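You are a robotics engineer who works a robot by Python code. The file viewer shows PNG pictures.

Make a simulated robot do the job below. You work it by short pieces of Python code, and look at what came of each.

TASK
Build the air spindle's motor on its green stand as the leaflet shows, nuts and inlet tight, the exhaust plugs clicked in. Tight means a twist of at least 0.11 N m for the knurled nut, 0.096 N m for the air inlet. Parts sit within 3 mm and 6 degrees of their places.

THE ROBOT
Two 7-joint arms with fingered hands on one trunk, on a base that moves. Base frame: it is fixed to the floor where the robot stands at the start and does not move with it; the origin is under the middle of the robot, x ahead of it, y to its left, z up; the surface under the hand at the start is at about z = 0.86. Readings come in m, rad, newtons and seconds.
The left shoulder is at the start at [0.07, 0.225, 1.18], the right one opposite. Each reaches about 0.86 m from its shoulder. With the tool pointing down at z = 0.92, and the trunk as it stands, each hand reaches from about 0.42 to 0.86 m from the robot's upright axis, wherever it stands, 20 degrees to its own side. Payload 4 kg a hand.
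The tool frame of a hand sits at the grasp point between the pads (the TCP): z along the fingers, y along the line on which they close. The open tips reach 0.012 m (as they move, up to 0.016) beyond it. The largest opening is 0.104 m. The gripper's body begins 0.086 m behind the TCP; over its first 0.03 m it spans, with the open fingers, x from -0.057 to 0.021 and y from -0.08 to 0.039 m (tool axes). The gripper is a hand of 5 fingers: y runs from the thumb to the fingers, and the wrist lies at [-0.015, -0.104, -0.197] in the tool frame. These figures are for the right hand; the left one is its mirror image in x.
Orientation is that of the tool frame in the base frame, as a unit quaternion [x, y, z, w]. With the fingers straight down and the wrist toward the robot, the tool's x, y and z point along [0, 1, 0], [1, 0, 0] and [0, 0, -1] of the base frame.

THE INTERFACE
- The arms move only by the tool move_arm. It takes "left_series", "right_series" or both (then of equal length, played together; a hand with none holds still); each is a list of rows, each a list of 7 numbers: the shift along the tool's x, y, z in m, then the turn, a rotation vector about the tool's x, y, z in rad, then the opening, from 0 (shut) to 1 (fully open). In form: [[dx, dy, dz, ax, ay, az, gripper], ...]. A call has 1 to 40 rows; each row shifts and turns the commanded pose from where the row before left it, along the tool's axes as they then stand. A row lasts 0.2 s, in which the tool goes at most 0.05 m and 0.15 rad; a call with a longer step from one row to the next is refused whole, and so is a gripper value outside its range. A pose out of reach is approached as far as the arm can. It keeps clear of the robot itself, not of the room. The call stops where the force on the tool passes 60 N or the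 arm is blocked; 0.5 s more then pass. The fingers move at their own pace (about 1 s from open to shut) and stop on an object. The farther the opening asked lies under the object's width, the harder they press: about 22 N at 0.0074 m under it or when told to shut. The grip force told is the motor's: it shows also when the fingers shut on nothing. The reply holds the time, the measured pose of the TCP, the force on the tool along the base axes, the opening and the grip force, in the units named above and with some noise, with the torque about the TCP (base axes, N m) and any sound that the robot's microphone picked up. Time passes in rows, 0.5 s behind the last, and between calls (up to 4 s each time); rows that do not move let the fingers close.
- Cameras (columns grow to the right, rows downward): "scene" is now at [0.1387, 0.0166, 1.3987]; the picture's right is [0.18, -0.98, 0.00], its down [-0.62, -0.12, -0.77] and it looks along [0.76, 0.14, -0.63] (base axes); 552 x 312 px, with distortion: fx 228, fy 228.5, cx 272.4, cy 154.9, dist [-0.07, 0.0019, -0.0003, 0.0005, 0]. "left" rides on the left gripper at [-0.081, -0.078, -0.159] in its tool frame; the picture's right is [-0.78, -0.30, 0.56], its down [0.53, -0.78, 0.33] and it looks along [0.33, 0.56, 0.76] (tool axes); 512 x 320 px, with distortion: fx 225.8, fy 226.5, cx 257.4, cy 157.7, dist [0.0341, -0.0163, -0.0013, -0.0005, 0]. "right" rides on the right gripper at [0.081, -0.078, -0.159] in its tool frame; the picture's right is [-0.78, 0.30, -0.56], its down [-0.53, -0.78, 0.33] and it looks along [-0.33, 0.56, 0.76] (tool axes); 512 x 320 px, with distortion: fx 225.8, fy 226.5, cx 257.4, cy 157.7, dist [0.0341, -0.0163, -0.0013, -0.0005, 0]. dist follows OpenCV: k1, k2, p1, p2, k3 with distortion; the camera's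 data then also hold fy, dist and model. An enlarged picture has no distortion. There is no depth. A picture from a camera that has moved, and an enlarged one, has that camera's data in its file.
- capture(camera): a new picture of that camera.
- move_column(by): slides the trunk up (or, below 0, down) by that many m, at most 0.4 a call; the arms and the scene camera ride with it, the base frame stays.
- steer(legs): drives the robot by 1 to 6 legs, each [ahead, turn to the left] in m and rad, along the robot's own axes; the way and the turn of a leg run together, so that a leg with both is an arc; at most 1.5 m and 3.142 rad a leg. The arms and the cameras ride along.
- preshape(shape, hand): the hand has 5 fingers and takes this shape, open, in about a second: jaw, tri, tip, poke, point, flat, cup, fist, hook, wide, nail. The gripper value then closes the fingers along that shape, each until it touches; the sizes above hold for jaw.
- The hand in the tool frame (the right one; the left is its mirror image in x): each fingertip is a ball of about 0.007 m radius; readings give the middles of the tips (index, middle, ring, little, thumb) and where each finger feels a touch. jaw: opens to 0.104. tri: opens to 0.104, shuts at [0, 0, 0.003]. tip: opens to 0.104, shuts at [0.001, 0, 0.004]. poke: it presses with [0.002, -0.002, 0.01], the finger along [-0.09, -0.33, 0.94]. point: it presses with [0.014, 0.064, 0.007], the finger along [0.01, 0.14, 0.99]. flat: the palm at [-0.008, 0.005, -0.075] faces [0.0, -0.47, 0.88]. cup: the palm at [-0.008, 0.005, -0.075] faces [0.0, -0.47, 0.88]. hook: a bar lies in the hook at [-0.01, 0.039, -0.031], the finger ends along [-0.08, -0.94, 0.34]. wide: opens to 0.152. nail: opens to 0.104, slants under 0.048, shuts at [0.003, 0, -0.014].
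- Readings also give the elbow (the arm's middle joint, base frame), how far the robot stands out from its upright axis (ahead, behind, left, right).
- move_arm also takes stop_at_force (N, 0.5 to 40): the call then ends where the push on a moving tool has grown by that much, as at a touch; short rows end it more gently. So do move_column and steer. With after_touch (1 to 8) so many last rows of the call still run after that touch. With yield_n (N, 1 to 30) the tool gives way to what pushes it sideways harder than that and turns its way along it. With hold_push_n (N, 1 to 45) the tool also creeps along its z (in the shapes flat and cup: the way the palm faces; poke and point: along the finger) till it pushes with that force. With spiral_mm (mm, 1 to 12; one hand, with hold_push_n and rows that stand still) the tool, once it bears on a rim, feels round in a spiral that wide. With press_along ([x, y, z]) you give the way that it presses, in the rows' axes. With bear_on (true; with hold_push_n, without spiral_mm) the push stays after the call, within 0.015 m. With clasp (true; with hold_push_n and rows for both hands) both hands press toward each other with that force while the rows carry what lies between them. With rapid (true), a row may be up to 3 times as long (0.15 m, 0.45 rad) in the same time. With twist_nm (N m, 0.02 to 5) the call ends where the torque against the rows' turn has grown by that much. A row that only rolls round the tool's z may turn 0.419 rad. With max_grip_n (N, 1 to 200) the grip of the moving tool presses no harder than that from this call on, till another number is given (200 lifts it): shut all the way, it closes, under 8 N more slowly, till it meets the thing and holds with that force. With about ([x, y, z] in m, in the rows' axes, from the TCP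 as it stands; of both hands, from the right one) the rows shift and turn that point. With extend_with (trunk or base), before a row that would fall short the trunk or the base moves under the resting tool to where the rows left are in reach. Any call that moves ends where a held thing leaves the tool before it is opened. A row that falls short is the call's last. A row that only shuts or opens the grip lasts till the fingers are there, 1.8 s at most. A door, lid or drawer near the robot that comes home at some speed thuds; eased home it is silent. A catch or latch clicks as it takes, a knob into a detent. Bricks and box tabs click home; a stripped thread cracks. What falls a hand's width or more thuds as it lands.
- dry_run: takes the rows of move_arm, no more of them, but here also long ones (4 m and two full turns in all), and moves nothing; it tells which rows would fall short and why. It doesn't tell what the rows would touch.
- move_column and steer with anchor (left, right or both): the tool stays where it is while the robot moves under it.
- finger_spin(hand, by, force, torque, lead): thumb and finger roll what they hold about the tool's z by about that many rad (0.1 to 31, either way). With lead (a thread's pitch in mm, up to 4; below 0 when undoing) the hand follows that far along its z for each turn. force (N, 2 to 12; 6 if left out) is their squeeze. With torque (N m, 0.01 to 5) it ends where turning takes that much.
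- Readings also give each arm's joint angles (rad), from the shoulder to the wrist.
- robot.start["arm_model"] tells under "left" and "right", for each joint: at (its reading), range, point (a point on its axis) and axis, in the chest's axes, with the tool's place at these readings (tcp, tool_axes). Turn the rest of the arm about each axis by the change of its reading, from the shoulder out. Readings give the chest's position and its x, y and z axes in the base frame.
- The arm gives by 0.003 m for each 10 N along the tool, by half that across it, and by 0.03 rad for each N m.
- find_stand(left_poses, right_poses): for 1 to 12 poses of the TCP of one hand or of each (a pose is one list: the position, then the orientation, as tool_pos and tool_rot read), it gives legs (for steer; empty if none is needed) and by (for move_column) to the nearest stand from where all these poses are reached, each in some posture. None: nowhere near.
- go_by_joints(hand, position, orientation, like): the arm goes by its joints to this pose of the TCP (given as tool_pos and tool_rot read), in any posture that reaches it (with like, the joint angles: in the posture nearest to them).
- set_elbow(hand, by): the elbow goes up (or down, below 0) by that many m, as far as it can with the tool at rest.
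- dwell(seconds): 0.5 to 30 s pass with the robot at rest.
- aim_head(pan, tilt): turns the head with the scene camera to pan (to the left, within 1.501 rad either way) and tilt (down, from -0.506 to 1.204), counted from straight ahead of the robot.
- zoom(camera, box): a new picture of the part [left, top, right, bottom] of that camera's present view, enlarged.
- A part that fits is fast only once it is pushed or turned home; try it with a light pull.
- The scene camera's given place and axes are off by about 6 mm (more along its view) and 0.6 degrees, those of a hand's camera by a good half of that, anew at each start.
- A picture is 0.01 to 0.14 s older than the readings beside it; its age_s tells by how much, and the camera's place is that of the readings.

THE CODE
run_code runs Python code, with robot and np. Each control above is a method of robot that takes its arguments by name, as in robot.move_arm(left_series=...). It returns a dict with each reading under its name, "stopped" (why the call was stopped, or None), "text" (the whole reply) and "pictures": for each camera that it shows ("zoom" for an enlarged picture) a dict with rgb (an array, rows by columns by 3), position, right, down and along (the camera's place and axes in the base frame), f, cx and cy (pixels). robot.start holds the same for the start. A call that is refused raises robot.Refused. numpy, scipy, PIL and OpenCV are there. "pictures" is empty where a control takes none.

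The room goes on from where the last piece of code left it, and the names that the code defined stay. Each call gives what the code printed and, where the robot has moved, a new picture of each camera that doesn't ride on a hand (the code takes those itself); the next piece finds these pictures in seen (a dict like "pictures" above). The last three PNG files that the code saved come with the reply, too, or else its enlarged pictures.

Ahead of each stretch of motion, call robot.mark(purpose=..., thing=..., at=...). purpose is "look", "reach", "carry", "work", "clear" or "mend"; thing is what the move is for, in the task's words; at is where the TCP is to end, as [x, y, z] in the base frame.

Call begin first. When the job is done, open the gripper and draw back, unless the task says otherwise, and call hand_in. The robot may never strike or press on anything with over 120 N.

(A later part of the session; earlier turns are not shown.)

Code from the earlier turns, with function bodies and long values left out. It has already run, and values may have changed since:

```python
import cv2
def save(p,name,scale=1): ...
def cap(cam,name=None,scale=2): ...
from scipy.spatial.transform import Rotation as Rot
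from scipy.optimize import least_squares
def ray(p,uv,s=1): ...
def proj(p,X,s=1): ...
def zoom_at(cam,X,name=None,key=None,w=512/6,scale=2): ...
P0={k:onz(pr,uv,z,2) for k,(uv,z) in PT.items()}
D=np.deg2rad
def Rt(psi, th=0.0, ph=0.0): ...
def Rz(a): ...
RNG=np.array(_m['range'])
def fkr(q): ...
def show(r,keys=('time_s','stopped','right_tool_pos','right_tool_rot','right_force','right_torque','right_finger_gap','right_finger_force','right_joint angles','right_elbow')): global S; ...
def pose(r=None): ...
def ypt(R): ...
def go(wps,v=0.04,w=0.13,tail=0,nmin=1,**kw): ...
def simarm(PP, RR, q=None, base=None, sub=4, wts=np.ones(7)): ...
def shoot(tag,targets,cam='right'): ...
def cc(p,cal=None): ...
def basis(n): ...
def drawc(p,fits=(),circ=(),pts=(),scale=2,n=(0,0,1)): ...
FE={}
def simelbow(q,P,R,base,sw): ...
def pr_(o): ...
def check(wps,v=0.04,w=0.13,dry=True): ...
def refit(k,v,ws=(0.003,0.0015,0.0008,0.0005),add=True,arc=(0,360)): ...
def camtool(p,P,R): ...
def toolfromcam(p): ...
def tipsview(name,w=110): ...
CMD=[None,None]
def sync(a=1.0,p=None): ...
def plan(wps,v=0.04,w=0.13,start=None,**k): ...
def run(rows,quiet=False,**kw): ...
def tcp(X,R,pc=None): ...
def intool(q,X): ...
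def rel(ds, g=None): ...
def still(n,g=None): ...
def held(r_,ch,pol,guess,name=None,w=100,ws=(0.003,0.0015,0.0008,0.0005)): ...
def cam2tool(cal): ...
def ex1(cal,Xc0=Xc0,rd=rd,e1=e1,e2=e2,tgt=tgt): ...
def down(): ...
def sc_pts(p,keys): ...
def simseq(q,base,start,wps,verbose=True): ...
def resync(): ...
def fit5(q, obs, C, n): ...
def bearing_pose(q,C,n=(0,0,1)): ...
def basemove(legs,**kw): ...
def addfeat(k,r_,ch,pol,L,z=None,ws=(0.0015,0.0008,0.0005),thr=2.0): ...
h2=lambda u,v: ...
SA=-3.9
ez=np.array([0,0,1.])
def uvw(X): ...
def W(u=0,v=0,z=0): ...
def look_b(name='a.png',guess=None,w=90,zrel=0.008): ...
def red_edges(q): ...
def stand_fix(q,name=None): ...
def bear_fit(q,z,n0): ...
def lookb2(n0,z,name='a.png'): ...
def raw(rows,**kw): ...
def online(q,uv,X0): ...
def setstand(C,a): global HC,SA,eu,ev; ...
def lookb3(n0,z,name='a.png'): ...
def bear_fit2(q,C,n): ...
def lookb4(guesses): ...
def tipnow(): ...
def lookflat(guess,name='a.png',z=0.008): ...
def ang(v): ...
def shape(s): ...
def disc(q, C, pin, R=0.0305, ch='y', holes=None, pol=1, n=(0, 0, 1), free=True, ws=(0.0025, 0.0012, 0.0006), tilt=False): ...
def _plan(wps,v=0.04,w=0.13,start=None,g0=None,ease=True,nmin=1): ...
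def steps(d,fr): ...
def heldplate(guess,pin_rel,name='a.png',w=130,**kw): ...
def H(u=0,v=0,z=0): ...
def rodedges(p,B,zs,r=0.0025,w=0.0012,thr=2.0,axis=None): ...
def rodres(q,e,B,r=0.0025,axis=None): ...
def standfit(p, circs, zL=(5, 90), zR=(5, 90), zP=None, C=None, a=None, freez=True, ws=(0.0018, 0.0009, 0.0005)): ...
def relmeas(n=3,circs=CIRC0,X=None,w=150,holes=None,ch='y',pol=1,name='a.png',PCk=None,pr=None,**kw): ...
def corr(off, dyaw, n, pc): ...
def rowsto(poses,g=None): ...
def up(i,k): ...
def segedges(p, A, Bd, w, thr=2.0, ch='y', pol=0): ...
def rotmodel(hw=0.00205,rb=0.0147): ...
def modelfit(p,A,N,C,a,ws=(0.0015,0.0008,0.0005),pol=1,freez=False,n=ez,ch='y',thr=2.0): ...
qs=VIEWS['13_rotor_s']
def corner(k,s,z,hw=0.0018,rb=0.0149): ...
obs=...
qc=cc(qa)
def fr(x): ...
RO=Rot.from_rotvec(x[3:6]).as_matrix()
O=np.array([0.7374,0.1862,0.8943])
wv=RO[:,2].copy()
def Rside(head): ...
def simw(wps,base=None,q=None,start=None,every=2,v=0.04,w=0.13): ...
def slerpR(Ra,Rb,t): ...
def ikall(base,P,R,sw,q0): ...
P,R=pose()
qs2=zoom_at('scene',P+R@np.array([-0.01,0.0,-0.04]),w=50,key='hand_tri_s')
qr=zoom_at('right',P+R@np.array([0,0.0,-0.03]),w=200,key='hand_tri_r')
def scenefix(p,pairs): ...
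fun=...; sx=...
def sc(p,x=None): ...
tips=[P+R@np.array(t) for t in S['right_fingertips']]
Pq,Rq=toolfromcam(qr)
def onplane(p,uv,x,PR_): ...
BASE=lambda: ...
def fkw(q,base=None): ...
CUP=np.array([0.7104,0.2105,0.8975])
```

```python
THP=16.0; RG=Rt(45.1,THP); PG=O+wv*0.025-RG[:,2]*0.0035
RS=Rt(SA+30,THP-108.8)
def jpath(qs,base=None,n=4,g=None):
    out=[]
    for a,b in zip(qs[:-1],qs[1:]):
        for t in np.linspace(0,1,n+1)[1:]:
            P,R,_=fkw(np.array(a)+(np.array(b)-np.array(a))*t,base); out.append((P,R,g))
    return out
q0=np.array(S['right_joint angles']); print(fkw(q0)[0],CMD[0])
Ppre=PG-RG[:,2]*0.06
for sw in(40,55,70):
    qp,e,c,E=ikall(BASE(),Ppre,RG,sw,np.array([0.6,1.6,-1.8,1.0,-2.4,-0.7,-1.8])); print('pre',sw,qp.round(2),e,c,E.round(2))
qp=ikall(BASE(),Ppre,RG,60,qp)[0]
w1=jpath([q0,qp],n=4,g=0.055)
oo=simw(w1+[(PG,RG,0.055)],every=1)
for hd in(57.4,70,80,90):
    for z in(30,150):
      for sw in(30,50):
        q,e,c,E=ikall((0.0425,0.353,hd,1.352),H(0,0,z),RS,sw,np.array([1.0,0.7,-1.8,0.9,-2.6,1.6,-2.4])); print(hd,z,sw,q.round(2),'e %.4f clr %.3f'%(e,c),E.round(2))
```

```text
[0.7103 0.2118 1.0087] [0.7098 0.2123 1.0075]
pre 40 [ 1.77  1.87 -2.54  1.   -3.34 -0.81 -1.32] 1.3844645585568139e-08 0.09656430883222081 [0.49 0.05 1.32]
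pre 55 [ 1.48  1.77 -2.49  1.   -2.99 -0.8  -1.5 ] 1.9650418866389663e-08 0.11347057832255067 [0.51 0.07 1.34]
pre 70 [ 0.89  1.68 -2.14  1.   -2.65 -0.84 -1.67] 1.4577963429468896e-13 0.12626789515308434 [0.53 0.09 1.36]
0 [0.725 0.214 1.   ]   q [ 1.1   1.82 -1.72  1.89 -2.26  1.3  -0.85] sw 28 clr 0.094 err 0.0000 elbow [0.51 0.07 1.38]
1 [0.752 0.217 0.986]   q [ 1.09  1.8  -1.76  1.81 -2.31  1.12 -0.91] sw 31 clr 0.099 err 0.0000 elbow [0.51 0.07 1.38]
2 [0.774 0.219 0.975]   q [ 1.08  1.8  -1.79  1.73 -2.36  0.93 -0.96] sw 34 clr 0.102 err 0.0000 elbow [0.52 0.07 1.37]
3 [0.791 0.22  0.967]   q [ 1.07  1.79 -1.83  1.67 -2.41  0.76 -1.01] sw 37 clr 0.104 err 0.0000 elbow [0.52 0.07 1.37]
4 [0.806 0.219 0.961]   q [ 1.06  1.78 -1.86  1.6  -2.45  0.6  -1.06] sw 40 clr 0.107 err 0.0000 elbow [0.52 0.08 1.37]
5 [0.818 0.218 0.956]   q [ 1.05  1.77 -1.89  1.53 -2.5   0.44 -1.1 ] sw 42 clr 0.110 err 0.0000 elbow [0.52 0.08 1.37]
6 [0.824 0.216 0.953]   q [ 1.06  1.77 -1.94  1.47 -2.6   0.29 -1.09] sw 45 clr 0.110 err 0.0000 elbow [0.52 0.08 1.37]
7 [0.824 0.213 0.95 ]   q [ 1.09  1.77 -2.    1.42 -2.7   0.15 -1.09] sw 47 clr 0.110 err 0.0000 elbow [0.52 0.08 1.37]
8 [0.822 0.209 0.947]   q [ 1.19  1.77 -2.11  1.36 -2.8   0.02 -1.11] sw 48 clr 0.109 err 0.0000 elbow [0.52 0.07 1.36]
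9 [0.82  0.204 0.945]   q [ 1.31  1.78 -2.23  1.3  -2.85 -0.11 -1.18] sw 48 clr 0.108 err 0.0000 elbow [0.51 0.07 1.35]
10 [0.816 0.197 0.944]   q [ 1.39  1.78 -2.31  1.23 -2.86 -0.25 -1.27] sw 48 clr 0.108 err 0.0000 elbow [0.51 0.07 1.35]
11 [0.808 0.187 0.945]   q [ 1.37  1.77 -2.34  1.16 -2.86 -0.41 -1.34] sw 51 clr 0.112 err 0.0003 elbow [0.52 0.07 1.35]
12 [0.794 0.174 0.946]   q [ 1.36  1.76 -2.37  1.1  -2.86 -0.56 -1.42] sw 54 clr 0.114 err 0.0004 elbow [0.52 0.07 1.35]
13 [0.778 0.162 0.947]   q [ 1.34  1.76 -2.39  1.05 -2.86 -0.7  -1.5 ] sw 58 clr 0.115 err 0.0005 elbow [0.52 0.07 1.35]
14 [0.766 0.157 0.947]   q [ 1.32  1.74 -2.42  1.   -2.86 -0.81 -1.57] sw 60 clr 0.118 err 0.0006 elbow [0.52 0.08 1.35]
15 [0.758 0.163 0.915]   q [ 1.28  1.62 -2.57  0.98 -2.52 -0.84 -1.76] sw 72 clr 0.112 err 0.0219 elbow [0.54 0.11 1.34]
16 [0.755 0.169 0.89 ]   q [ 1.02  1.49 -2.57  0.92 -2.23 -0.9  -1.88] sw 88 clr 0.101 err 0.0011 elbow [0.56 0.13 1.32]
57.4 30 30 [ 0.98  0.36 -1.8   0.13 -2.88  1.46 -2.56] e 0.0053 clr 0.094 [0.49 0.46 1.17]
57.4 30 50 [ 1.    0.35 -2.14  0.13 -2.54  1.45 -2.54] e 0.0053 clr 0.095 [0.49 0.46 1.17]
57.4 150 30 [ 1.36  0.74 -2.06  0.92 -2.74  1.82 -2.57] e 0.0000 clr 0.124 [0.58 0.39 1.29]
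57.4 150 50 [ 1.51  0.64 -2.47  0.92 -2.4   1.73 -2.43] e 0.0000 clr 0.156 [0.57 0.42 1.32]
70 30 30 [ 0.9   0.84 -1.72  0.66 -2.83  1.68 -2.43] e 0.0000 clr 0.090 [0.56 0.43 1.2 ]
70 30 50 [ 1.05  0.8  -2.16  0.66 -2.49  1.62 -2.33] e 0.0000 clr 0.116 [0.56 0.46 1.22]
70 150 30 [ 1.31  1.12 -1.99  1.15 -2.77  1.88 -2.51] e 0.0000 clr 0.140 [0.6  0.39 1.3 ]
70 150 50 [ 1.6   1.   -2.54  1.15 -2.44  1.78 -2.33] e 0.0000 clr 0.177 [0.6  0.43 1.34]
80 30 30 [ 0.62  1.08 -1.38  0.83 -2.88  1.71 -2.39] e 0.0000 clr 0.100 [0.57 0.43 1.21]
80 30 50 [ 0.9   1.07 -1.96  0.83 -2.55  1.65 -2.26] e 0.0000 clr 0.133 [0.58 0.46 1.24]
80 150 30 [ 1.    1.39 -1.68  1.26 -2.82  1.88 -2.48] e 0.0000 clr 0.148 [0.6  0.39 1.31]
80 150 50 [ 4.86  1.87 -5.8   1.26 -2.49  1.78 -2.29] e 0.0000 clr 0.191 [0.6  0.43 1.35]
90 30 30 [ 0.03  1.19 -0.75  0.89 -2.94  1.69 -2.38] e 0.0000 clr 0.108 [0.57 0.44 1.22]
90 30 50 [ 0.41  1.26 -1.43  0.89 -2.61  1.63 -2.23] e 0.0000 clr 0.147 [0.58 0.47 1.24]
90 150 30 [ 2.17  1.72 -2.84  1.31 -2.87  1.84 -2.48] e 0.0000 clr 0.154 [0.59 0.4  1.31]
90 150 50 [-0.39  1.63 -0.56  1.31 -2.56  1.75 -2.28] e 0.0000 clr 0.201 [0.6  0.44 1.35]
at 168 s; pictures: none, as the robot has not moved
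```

```python
import time
def pathcost(wps,q,base,start,swend=None,zmin=None):
    rows,PP,RR=plan(wps,start=start); oo=simarm(PP,RR,q=q,base=base,sub=2)
    Q=np.array([o[0] for o in oo]); mg=np.minimum(Q-RNG[:,0],RNG[:,1]-Q).min()
    E=np.array([o[4] for o in oo]); ez_=(E[:,2]-np.where(E[:,0]>0.53,1.385,1.42)).max()
    clr=min(o[2] for o in oo); err=max(o[3] for o in oo)
    wall=min(min(0.945+0.07*X[1]-X[0]-r_ for X,r_ in[(P+R@np.array([0.081,-0.078,-0.159]),0.025),(P+R@np.array([-0.015,-0.104,-0.197]),0.05),(P+R@np.array([-0.02,0.04,-0.08]),0.04)]) for P,R in zip(PP,RR))
    c=len(rows)*0.05+np.abs(np.diff(Q,axis=0)).sum()*0.1+30*max(0,0.25-mg)**2*10+300*max(0,ez_)**2*10+3000*max(0,0.06-clr)**2+100*err+3000*max(0,0.03-wall)**2
    if swend is not None: c+=((oo[-1][1]-swend)/15)**2
    return c,dict(n=len(rows),mg=round(mg,2),elb=round(ez_,3),clr=round(clr,3),err=round(err,4),wall=round(wall,3),sw=round(oo[-1][1]),q=oo[-1][0].round(2))
def optpath(mk,nx,q,base,start,sig,swend=None,T=40,x0=None):
    rng=np.random.default_rng(0); x=np.zeros(nx) if x0 is None else np.array(x0,float); c,inf=pathcost(mk(x),q,base,start,swend); t0=time.time(); s=1.0; k=0
    while time.time()-t0<T:
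        x2=x+rng.normal(size=nx)*sig*s*(rng.random(nx)<0.6); c2,i2=pathcost(mk(x2),q,base,start,swend); k+=1
        if c2<c: x,c,inf=x2,c2,i2; s=min(1.2,s*1.3)
        else: s=max(0.15,s*0.96)
    print(k,round(c,2),inf,x.round(3)); return x,inf
def viaP(Pa,Ra,Pb,Rb,t,x,g,zmin=0):
    P=Pa+(Pb-Pa)*t+x[:3]; P[2]=max(P[2],zmin); return (P,Rot.from_rotvec(x[3:6]).as_matrix()@slerpR(Ra,Rb,t),g)
st=(CMD[0].copy(),CMD[1].copy())
mk1=lambda x:[viaP(st[0],st[1],Ppre,RG,0.55,x,0.052,0.975),(Ppre,RG,0.052),(PG,RG,0.052)]
x1,i1=optpath(mk1,6,q0,BASE(),st,np.array([.01]*3+[.1]*3),swend=72,T=25)
oo=simw(mk1(x1),every=2)
```

```text
167 1.92 {'n': 17, 'mg': np.float64(0.36), 'elb': np.float64(0.001), 'clr': np.float64(0.082), 'err': np.float64(0.0), 'wall': np.float64(0.092), 'sw': 81, 'q': array([ 0.37,  1.52, -1.81,  0.92, -2.37, -0.86, -1.84])} [ 0.004  0.039 -0.001 -0.011  0.007  0.061]
0 [0.712 0.214 1.006]   q [ 1.1   1.84 -1.71  1.93 -2.26  1.34 -0.86] sw 28 clr 0.089 err 0.0000 elbow [0.51 0.06 1.38]
2 [0.721 0.218 0.999]   q [ 1.08  1.88 -1.74  1.94 -2.35  1.12 -1.01] sw 31 clr 0.083 err 0.0000 elbow [0.5  0.06 1.39]
4 [0.729 0.22  0.991]   q [ 1.05  1.92 -1.78  1.91 -2.43  0.87 -1.17] sw 35 clr 0.082 err 0.0000 elbow [0.49 0.05 1.4 ]
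6 [0.738 0.221 0.983]   q [ 1.02  1.95 -1.81  1.85 -2.45  0.6  -1.35] sw 39 clr 0.087 err 0.0000 elbow [0.48 0.05 1.4 ]
8 [0.745 0.221 0.975]   q [ 0.93  1.93 -1.81  1.74 -2.4   0.29 -1.56] sw 45 clr 0.096 err 0.0000 elbow [0.49 0.05 1.41]
10 [0.755 0.203 0.968]   q [ 0.58  1.89 -1.68  1.56 -2.34 -0.13 -1.69] sw 60 clr 0.114 err 0.0000 elbow [0.51 0.08 1.42]
12 [0.763 0.173 0.961]   q [ 0.46  1.8  -1.71  1.29 -2.47 -0.54 -1.67] sw 70 clr 0.130 err 0.0000 elbow [0.53 0.09 1.4 ]
14 [0.767 0.157 0.946]   q [ 0.43  1.66 -1.79  1.   -2.51 -0.87 -1.73] sw 76 clr 0.130 err 0.0000 elbow [0.54 0.11 1.36]
16 [0.755 0.169 0.89 ]   q [ 0.4   1.52 -1.84  0.92 -2.36 -0.86 -1.84] sw 82 clr 0.097 err 0.0000 elbow [0.55 0.12 1.32]
at 168 s; pictures: none, as the robot has not moved
```

```python
robot.mark(purpose='mend',thing='rotor',at=[float(x) for x in PG])
w1=mk1(x1)[:2]; rows,_,_=plan(w1); print(robot.dry_run(right_series=rows)['text'].split('\n')[0])
r_=go(w1,tail=1); print(r_['right_fingertips'],r_['right_elbow'])
qb=zoom_at('right',O+wv*0.015,w=110,key='14_rotor')
def rotwire(O_,R_,Lb=0.04):
    pts=[O_+R_@corner(k,s,z) for k in range(5) for s in(1,-1) for z in(0,Lb)]+[O_+R_@np.array([0,0,z]) for z in(-0.03,0.06)]; return pts
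save({'rgb':drawc(qb,pts=rotwire(O,RO))},'a.png'); cap('right','b.png')
```

```text
every row is in reach
time_s 171.0 | stopped None | right_tool_pos [0.7664, 0.1574, 0.9469] | right_force [0.6, -0.9, 0.0] | right_torque [0.01, 0.01, 0.01] | right_finger_gap 0.0501 | right_finger_force 0.2 | right_joint angles [0.401, 1.667, -1.756, 1.004, -2.51, -0.878, -1.737] | 
  >> right joints allow a turn about the tool's z of: [1.571, -0.524]
  >> stops so far: 1
  meas-cmd mm [-0.2  0.3 -0.4] deg [ 0.09 -0.13  0.24] ypt [45.34, 15.97, -0.15] swivel,clear (76.6, 0.131)
[[0.009, 0.0333, 0.0038], [-0.0079, 0.0327, 0.0037], [-0.0248, -0.0075, -0.0547], [-0.0359, -0.0078, -0.0623], [-0.0005, -0.0344, 0.0026]] [0.5425, 0.1065, 1.3617]
at 171 s; pictures: scene, a.png, b.png
```

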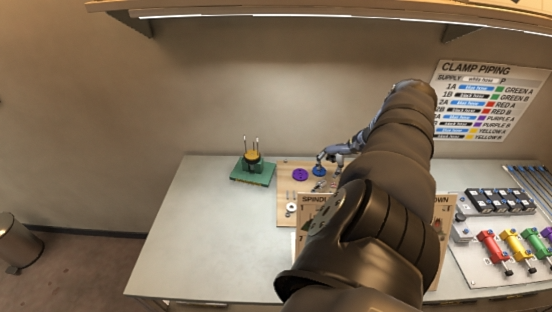

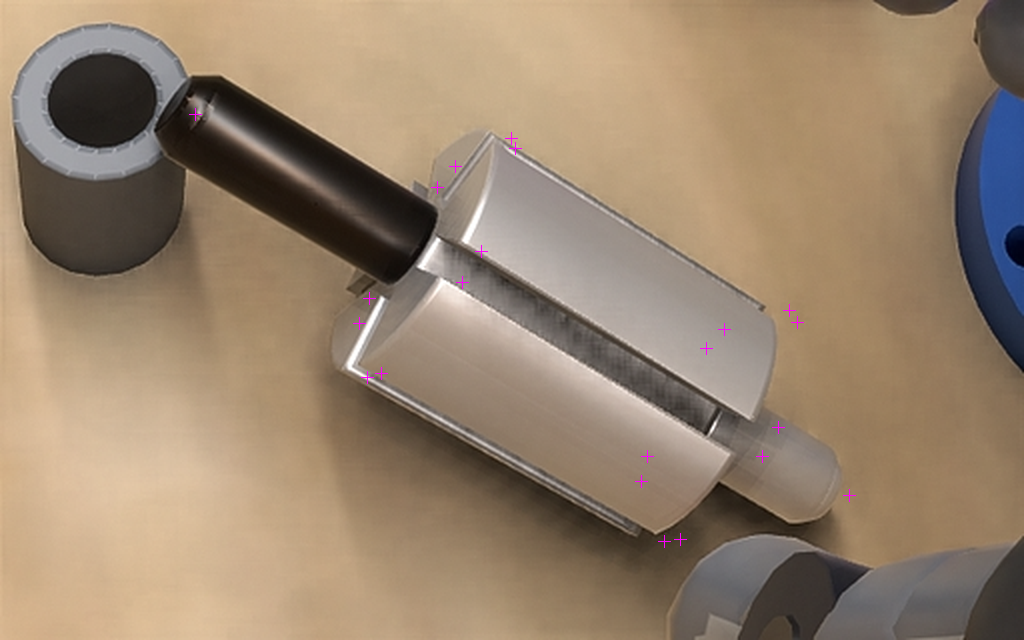

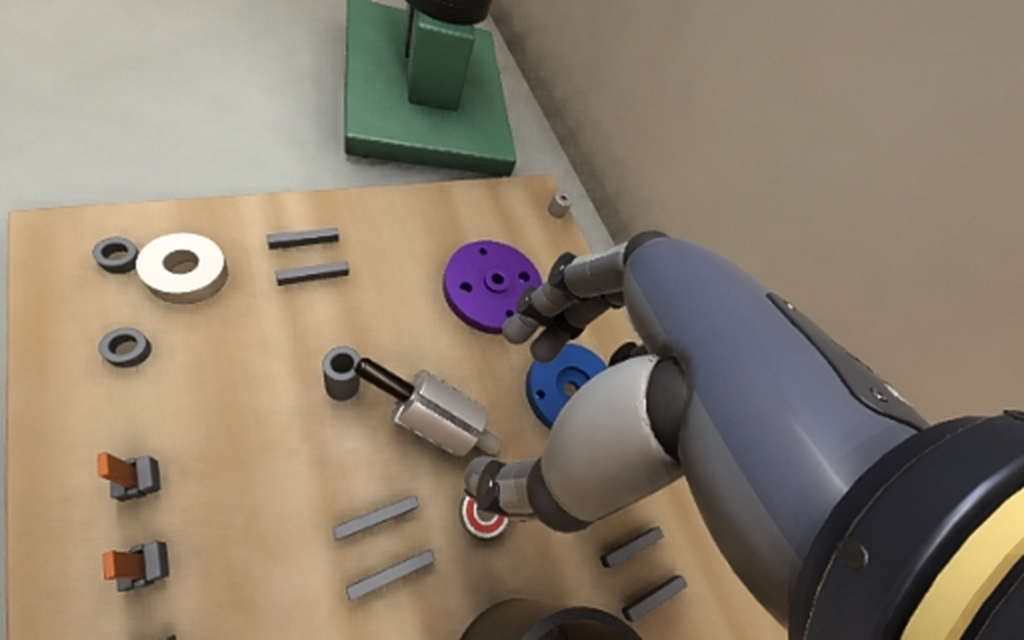

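```python
shoot('14',{'white':np.array([0.645,0.29,0.878]),'v1':np.array([0.622,0.2,0.895]),'v2':np.array([0.62,0.165,0.895]),'v3':np.array([0.617,0.13,0.895]),'n1':P0['n1'],'cup':CUP})
obs2=[((1,-1,0),(470,250)),((1,1,0),(441,278)),((1,-1,1),(753,419)),((1,1,1),(732,455)),((0,1,0),(497,138)),((0,-1,0),(492,131)),((0,-1,1),(764,308)),((2,-1,0),(358,365)),((2,1,0),(345,372)),((2,-1,1),(657,533)),((2,1,1),(637,535))]
def fr2(x):
    R=Rot.from_rotvec(x[3:6]).as_matrix(); Lb,Ls,rb,hw=x[6:10]; out=[]
    for q_,ob,tip in((qc,obs,(557,612)),(cc(qb),obs2,(174,102))):
        X=[x[:3]+R@corner(k,s,z*Lb,hw,rb) for (k,s,z),_ in ob]+[x[:3]+R@np.array([0,0,-Ls])]
        out.append((proj(q_,np.array(X),2)-np.array([u for _,u in ob]+[tip],float)).ravel())
    return np.concatenate(out)
s=least_squares(fr2,np.r_[O,Rot.from_matrix(RO).as_rotvec(),0.04,0.03,0.0149,0.0018],x_scale=[1e-3]*3+[0.03]*3+[1e-3]*4,loss='soft_l1',f_scale=2)
x=s.x; print(s.fun.round(1)); RO=Rot.from_rotvec(x[3:6]).as_matrix(); O=x[:3]; wv=RO[:,2]
print('O',O,'heading',ang(wv),'dip',np.rad2deg(np.arcsin(wv[2])),x[6:]*1e3)
Pq,Rq=toolfromcam(qb); print('grip point in tool',Rq.T@(O+wv*0.025-Pq)*1e3,'axis in tool',Rq.T@wv)
```

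```text
not in view v3
[ 1.1  4.9  1.6  4.4 -0.1 10.8  1.7 11.1  0.4  4.1 -0.2  4.6 -0.3  8.9  1.3  2.2 -5.3  7.8  3.3 11.2  0.   6.4  0.4  9.2 -0.4  5.5  4.1 -5.6 11.7  0.8  5.5
  1.8  7.9 -1.1 12.4  4.8 12.8 -0.2  6.6 -4.8 11.4  0.8  8.8 -1.5 -0.1 -0.2  1.5  0.1 15.1 -0.5]
O [0.7366 0.1871 0.8951] heading -45.67230090783845 dip -20.110433450934515 [38.7864 29.963  15.0093  2.0313]
grip point in tool [ 0.7245  1.914  63.1565] axis in tool [-0.9974 -0.0164  0.0704]
at 171 s; pictures: 713_zoom.png, 717_zoom.png, 720_zoom.png
```

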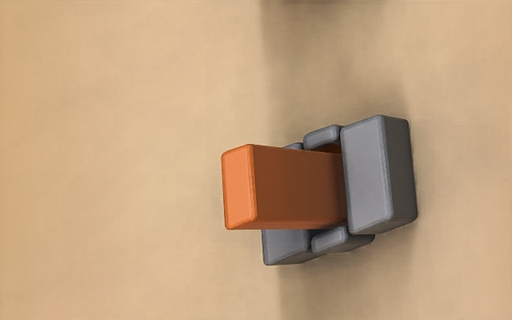

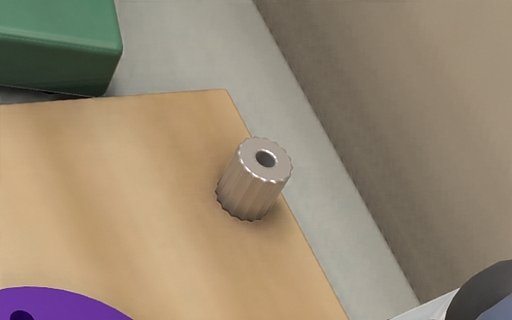

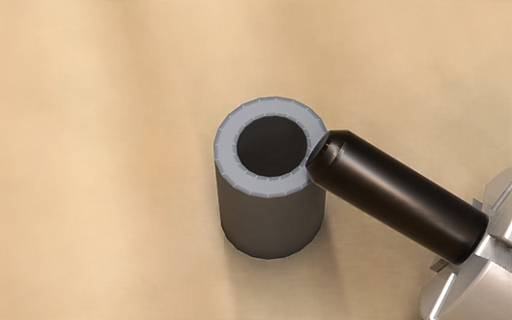

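```python
def rotpnp(q_,ob,tip,x0,Lb=0.0396,Ls=0.030):
    def f(x):
        R=Rot.from_rotvec(x[3:6]).as_matrix()
        X=[x[:3]+R@corner(k,s,z*Lb,0.002,0.01485) for (k,s,z),_ in ob]+([x[:3]+R@np.array([0,0,-Ls])] if tip else [])
        return (proj(q_,np.array(X),2)-np.array([u for _,u in ob]+([tip] if tip else []),float)).ravel()
    s=least_squares(f,x0,x_scale=[1e-3]*3+[0.03]*3,loss='soft_l1',f_scale=2); return s.x,s.fun
x,fun=rotpnp(cc(qb),obs2,(174,102),x[:6]); print(fun.round(1)); R2=Rot.from_rotvec(x[3:]).as_matrix()
gp=Rq.T@(x[:3]+R2[:,2]*0.024-Pq); print(x[:3],gp*1e3,Rq.T@R2[:,2])
gp2=Rq.T@(O+wv*0.024-Pq); gp=(gp+gp2)/2
dd=CMD[1]@(gp-np.array([0,0,0.003])); print(dd, CMD[0]+dd)
r_=run(rel(steps(dd,[0.2,0.35,0.3,0.15]),0.052),stop_at_force=6)
print(r_.get('right_touch')); 
q=zoom_at('right',O+wv*0.015,w=150); save(q,'a.png',2)
```

```text
[-7.  -5.8  1.1  0.3  1.3  2.4  4.3 -0.7 -0.3  4.9 -0.2 -0.   0.4 -3.3  1.4  0.6 -1.3 -1.7 -2.9  0.1 -1.2  0.5  0.8  0.8]
[0.7353 0.1874 0.8956] [ 2.9533  1.475  63.0997] [-0.9969 -0.0059  0.0781]
[-0.0121  0.0145 -0.0571] [0.7544 0.1717 0.89  ]
time_s 173.9 | stopped None | right_tool_pos [0.7559, 0.1712, 0.8912] | right_force [-0.3, 0.5, 1.0] | right_torque [-0.01, 0.01, -0.01] | right_finger_gap 0.0501 | right_finger_force 0.0 | right_joint angles [0.363, 1.532, -1.787, 0.941, -2.381, -0.852, -1.836] | 
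  >> right joints allow a turn about the tool's z of: [2.967, -0.349]
  >> stops so far: 1
  meas-cmd mm [ 1.5 -0.5  1.2] deg [-0.07 -0.01 -0.08] ypt [45.11, 15.93, -0.01] swivel,clear (80.5, 0.099)
None
at 174 s; pictures: scene, a.png
```

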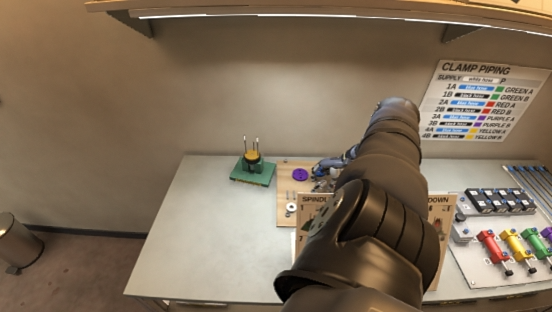

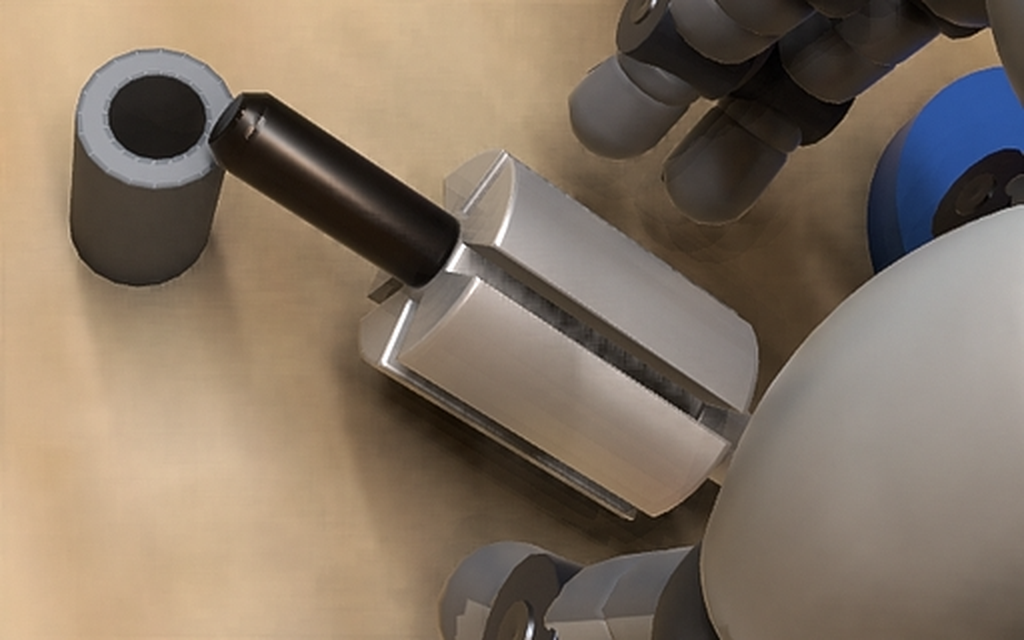

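```python
obs3=[((1,-1,0),(497,248)),((1,1,0),(475,277)),((1,1,1),(732,447)),((0,1,0),(517,164)),((0,-1,0),(503,151)),((2,-1,0),(398,361)),((2,1,0),(382,368)),((2,-1,1),(653,518)),((2,1,1),(632,520))]
x,fun=rotpnp(cc(q),obs3,(227,120),x); R2=Rot.from_rotvec(x[3:]).as_matrix(); Pq,Rq=toolfromcam(q); print(fun.round(1))
print(x[:3],Rq.T@(x[:3]+R2[:,2]*0.024-Pq)*1e3,Rq.T@R2[:,2],Rq.T@(O+wv*0.024-Pq)*1e3)
```

```text
[-1.5 -0.2  2.7  1.9 -0.6 -2.  -2.9 -3.4  2.8  0.9 -0.1  0.9 -1.3 -0.5 -0.3  0.2  0.9  1.   0.9 -0.3]
[0.736  0.1872 0.8951] [ 0.7769 -0.7185  4.4106] [-0.9978 -0.0068  0.0666] [ 0.3306 -0.656   4.4011]
at 174 s; pictures: none, as the robot has not moved
```

```python
r_=run([[0.0005,-0.0005,0.002,0,0,0,0.5]]+still(1,0.0)+still(3,0.0),max_grip_n=14)
print(r_['right_fingertips'],r_.get('right_touch'))
q=zoom_at('right',O+wv*0.015,w=150); save(q,'a.png',2)
```

```text
time_s 176.7 | stopped None | right_tool_pos [0.7537, 0.1721, 0.8892] | right_force [-0.7, 0.3, 0.2] | right_torque [-0.01, -0.02, -0.01] | right_finger_gap 0.0223 | right_finger_force 13.7 | right_joint angles [0.361, 1.534, -1.785, 0.949, -2.374, -0.845, -1.845] | 
  >> right_mean force: [-0.29, 0.1, -0.22]
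  >> right_touch: [[0.0089, 0.0141, 0.0029], [-0.0086, 0.0142, 0.0033], -, -, [0.0, -0.015, 0.0029]]
  >> right joints allow a turn about the tool's z of: [2.967, -0.349]
  >> stops so far: 1
  meas-cmd mm [-0.1  0.2  0.6] deg [-0.09 -0.11 -0.06] ypt [45.1, 15.83, -0.06] swivel,clear (80.4, 0.097)
[[0.0084, 0.0186, 0.0039], [-0.0088, 0.0183, 0.0045], [-0.0248, -0.0058, -0.0646], [-0.0356, -0.006, -0.0705], [0.0001, -0.0195, 0.0033]] [[0.0089, 0.0141, 0.0029], [-0.0086, 0.0142, 0.0033], None, None, [0.0, -0.015, 0.0029]]
at 177 s; pictures: scene, a.png
```

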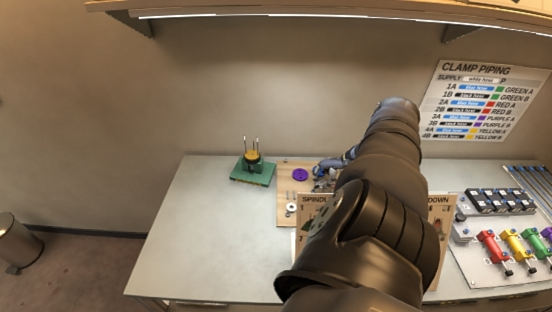

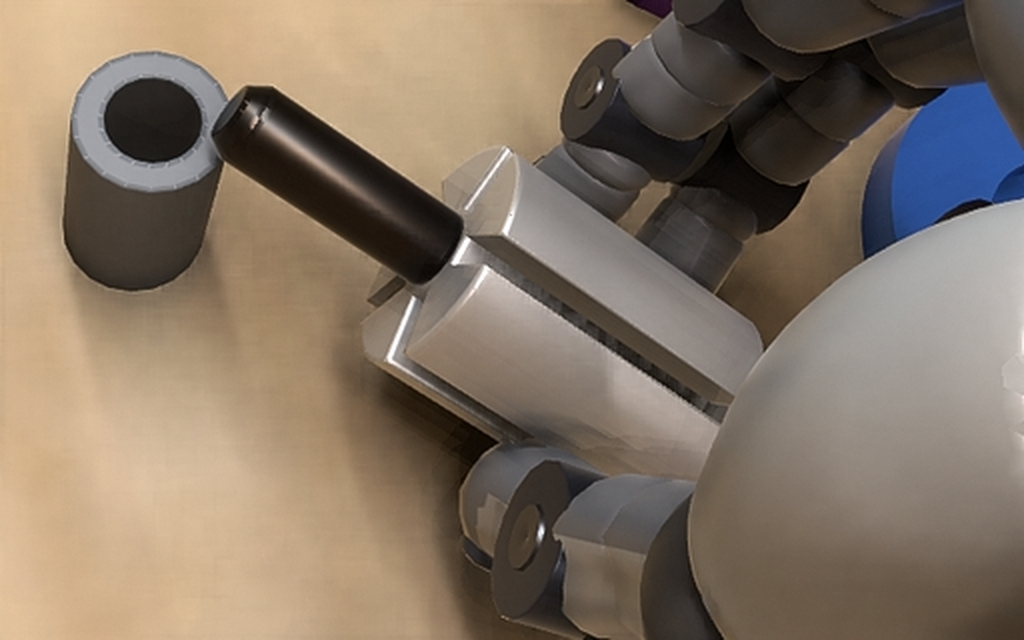

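```python
r_=run(rel([[0,0,0.003],[0,0,0.006],[0,0,0.008],[0,0,0.005],[0,0,0],[0,0,0]],0.0))
print(r_['right_fingertips'],r_.get('right_touch'))
P,R=pose(); q=zoom_at('right',P+R@np.array([0.01,0,0.003]),w=150,key='rot_held'); save(q,'a.png',2)
```

```text
time_s 178.2 | stopped None | right_tool_pos [0.755, 0.1733, 0.911] | right_force [0.1, -0.3, -1.9] | right_torque [-0.02, -0.01, -0.04] | right_finger_gap 0.0224 | right_finger_force 13.7 | right_joint angles [0.379, 1.606, -1.761, 1.026, -2.426, -0.822, -1.822] | 
  >> right_mean force: [-0.04, -0.12, -1.6]
  >> right_touch: [[0.0091, 0.0136, 0.0028], [-0.0085, 0.0141, 0.0031], -, -, [0.0, -0.0146, 0.0024]]
  >> right joints allow a turn about the tool's z of: [3.142, -0.524]
  >> stops so far: 1
  meas-cmd mm [1.2 1.4 0.4] deg [-0.05 -0.01 -0.05] ypt [45.11, 15.93, -0.01] swivel,clear (77.9, 0.109)
[[0.0091, 0.0185, 0.0041], [-0.0088, 0.0183, 0.0045], [-0.0252, -0.0055, -0.0656], [-0.0367, -0.0054, -0.0702], [0.0001, -0.0195, 0.0033]] [[0.0091, 0.0136, 0.0028], [-0.0085, 0.0141, 0.0031], None, None, [0.0, -0.0146, 0.0024]]
at 178 s; pictures: scene, a.png
```

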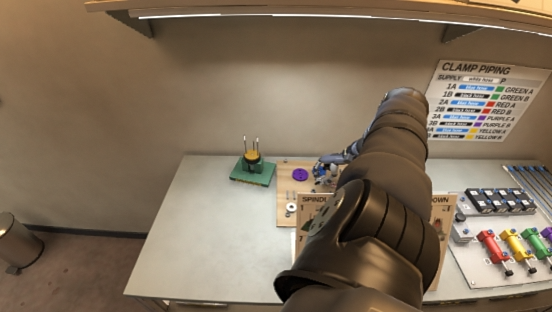

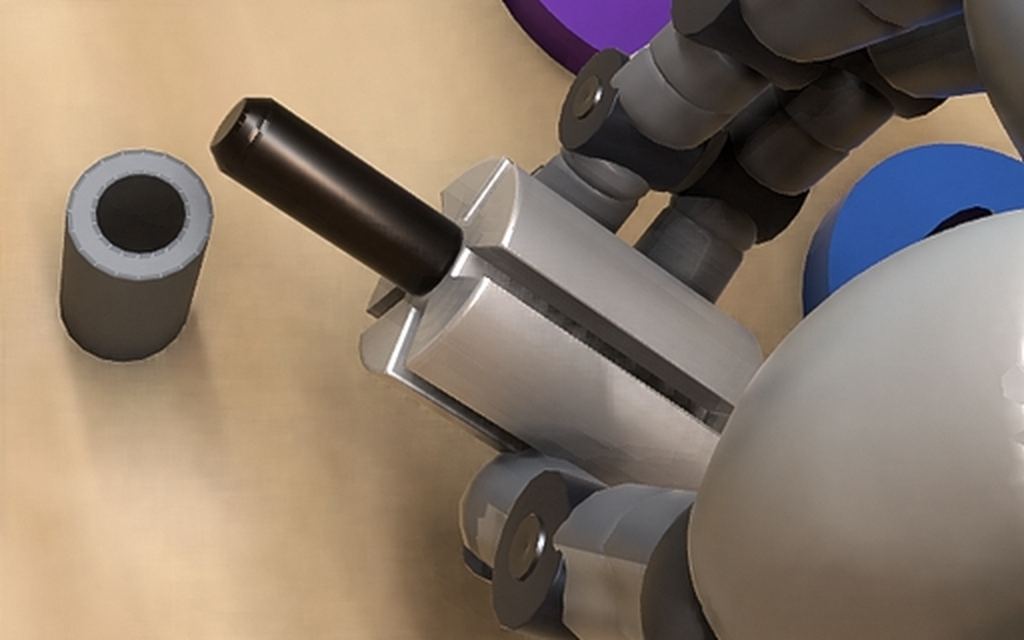

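```python
obs4=[((1,-1,0),(502,246)),((1,1,0),(487,277)),((0,1,0),(518,166)),((0,-1,0),(506,156)),((2,-1,0),(406,363)),((2,1,0),(388,374))]
def cyledges(p,B,ax,zs,r,w=0.0008,thr=3): return rodedges(p,B,zs,r,w,thr,axis=ax)
def rotheld(q,Ot,wt,name=None,ws=(0.002,0.0009,0.0005),sh=(-27,-3),bd=(2,30),useface=True):
    # shaft and body silhouettes + dark tip, pose given and returned in the tool frame
    Pq,Rq=toolfromcam(q); qq=cc(q); B=Pq+Rq@Ot; ax=Rq@wt
    for w in ws:
        e1=cyledges(q,B,ax,np.arange(sh[0],sh[1],0.7)*1e-3,0.005,w); e2=cyledges(q,B,ax,np.arange(bd[0],bd[1],1.0)*1e-3,0.015,w)
        a1,a2,_=basis(ax)
        def un(x): 
            a=ax+(a1*x[2]+a2*x[3])*30; return B+a1*x[0]+a2*x[1],a/np.linalg.norm(a)
        def f(x):
            b,a=un(x); return np.r_[rodres(qq,e1,b,0.005,a),rodres(qq,e2,b,0.015,a),x*100]
        s=least_squares(f,np.zeros(4),x_scale=1e-3,loss='cauchy',f_scale=0.5); B,ax=un(s.x)
    r1=rodres(qq,e1,B,0.005,ax); r2=rodres(qq,e2,B,0.015,ax)
    uv=np.vstack([e1[np.abs(r1)<0.8,:2],e2[np.abs(r2)<0.8,:2]])
    if name: save({'rgb':drawc(q,[{'uv':uv}],circ=[(B,0.015,ax),(B-ax*0.03,0.003,ax)])},name)
    return Rq.T@(B-Pq),Rq.T@ax,(int((np.abs(r1)<0.8).sum()),int((np.abs(r2)<0.8).sum()))
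x4,fun=rotpnp(cc(q),obs4,(227,125),x+np.r_[0,0,0.022,0,0,0]); print(fun.round(1)); Pq,Rq=toolfromcam(q); R4=Rq.T@Rot.from_rotvec(x4[3:]).as_matrix(); Ot=Rq.T@(x4[:3]-Pq); print(Ot*1e3,R4[:,2],'slot1',R4@corner(1,0,0)/0.0149)
print(rotheld(q,Ot,R4[:,2],'a.png'))
wt=np.array([-0.998,-0.005,0.066]); wt/=np.linalg.norm(wt)
def upright(psi,wt):
    R=Rt(psi,-90); return Rot.align_vectors([ez],[R@wt])[0].as_matrix()@R
RS=upright(SA+30,wt); print(ypt(RS),RS[:,2])
for zc in(1.352,1.31,1.28):
    for z in(30,60):
      for sw in(35,55):
        qq_,e,c,E=ikall((0.0425,0.353,57.4,zc),H(0,0,z),RS,sw,np.array([1.0,0.7,-1.8,0.9,-2.6,1.6,-2.4])); print(zc,z,sw,qq_.round(2),'e %.4f clr %.3f'%(e,c),E.round(2))
```

```text
[ 0.7 -0.4 -1.  -0.  -1.9 -3.   0.5  0.3 -0.   3.2 -0.2  0.2  1.9 -0.1]
[23.8418  0.4389 -0.8448] [-0.9987 -0.0087  0.0504] slot1 [-0.0468 -0.243  -0.9689]
(array([0.0242, 0.0039, 0.0053]), array([-0.9773,  0.0784,  0.197 ]), (63, 42))
(np.float64(12.43), np.float64(-93.78), np.float64(0.29)) [ 0.2151 -0.9744  0.066 ]
1.352 30 35 [ 0.98  0.36 -1.88  0.13 -2.8   1.46 -2.56] e 0.0066 clr 0.094 [0.49 0.46 1.17]
1.352 30 55 [ 1.    0.35 -2.23  0.13 -2.46  1.45 -2.54] e 0.0066 clr 0.094 [0.49 0.46 1.17]
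1.352 60 35 [ 1.1   0.5  -2.03  0.43 -2.7   1.61 -2.53] e 0.0000 clr 0.088 [0.53 0.43 1.21]
1.352 60 55 [ 1.16  0.46 -2.4   0.43 -2.36  1.56 -2.47] e 0.0000 clr 0.104 [0.53 0.45 1.22]
1.31 30 35 [ 1.14  0.55 -2.05  0.54 -2.69  1.65 -2.52] e 0.0000 clr 0.064 [0.54 0.43 1.18]
1.31 30 55 [ 1.22  0.49 -2.42  0.54 -2.35  1.6  -2.44] e 0.0000 clr 0.084 [0.54 0.44 1.19]
1.31 60 35 [ 1.24  0.63 -2.09  0.72 -2.68  1.73 -2.52] e 0.0000 clr 0.071 [0.56 0.41 1.21]
1.31 60 55 [ 1.35  0.55 -2.48  0.72 -2.34  1.66 -2.42] e 0.0000 clr 0.098 [0.56 0.44 1.23]
1.28 30 35 [ 1.24  0.63 -2.09  0.72 -2.68  1.73 -2.52] e 0.0000 clr 0.050 [0.56 0.41 1.18]
1.28 30 55 [ 1.35  0.55 -2.48  0.72 -2.34  1.66 -2.42] e 0.0000 clr 0.076 [0.56 0.44 1.2 ]
1.28 60 35 [ 1.34  0.69 -2.14  0.85 -2.67  1.78 -2.53] e 0.0000 clr 0.059 [0.57 0.4  1.21]
1.28 60 55 [ 1.46  0.59 -2.53  0.85 -2.33  1.69 -2.41] e 0.0000 clr 0.090 [0.57 0.43 1.23]
at 178 s; pictures: a.png
```

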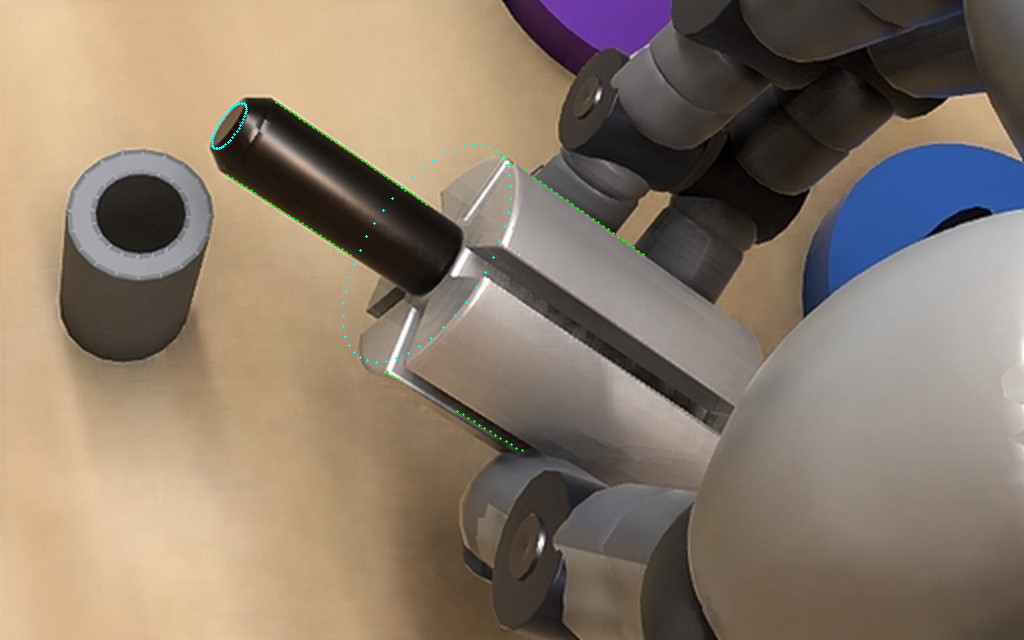

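```python
P,R=pose(); qh=zoom_at('right',P+R@np.array([0.005,0.025,-0.012]),w=110,key='hand_tri30'); Pq,Rq=toolfromcam(qh)
im=drawc(qh,pts=[Pq+Rq@np.array(t) for t in S['right_fingertips']],scale=3)
im=np.clip((im/255.)**0.6*255,0,255).astype(np.uint8)
# grid in the plane x=+9 mm
for y in range(10,45,5):
    for z in range(-40,21,5):
        u=proj(cc(qh),Pq+Rq@np.array([0.009,y*1e-3,z*1e-3]),3); cv2.circle(im,tuple(int(v) for v in u),2,(0,255,0),-1)
        if y%10==0 and z%10==0: cv2.putText(im,'%d,%d'%(y,z),(int(u[0])+3,int(u[1])-3),0,0.45,(255,255,0),1)
save({'rgb':im},'a.png')
```

```text
at 178 s; pictures: a.png
```

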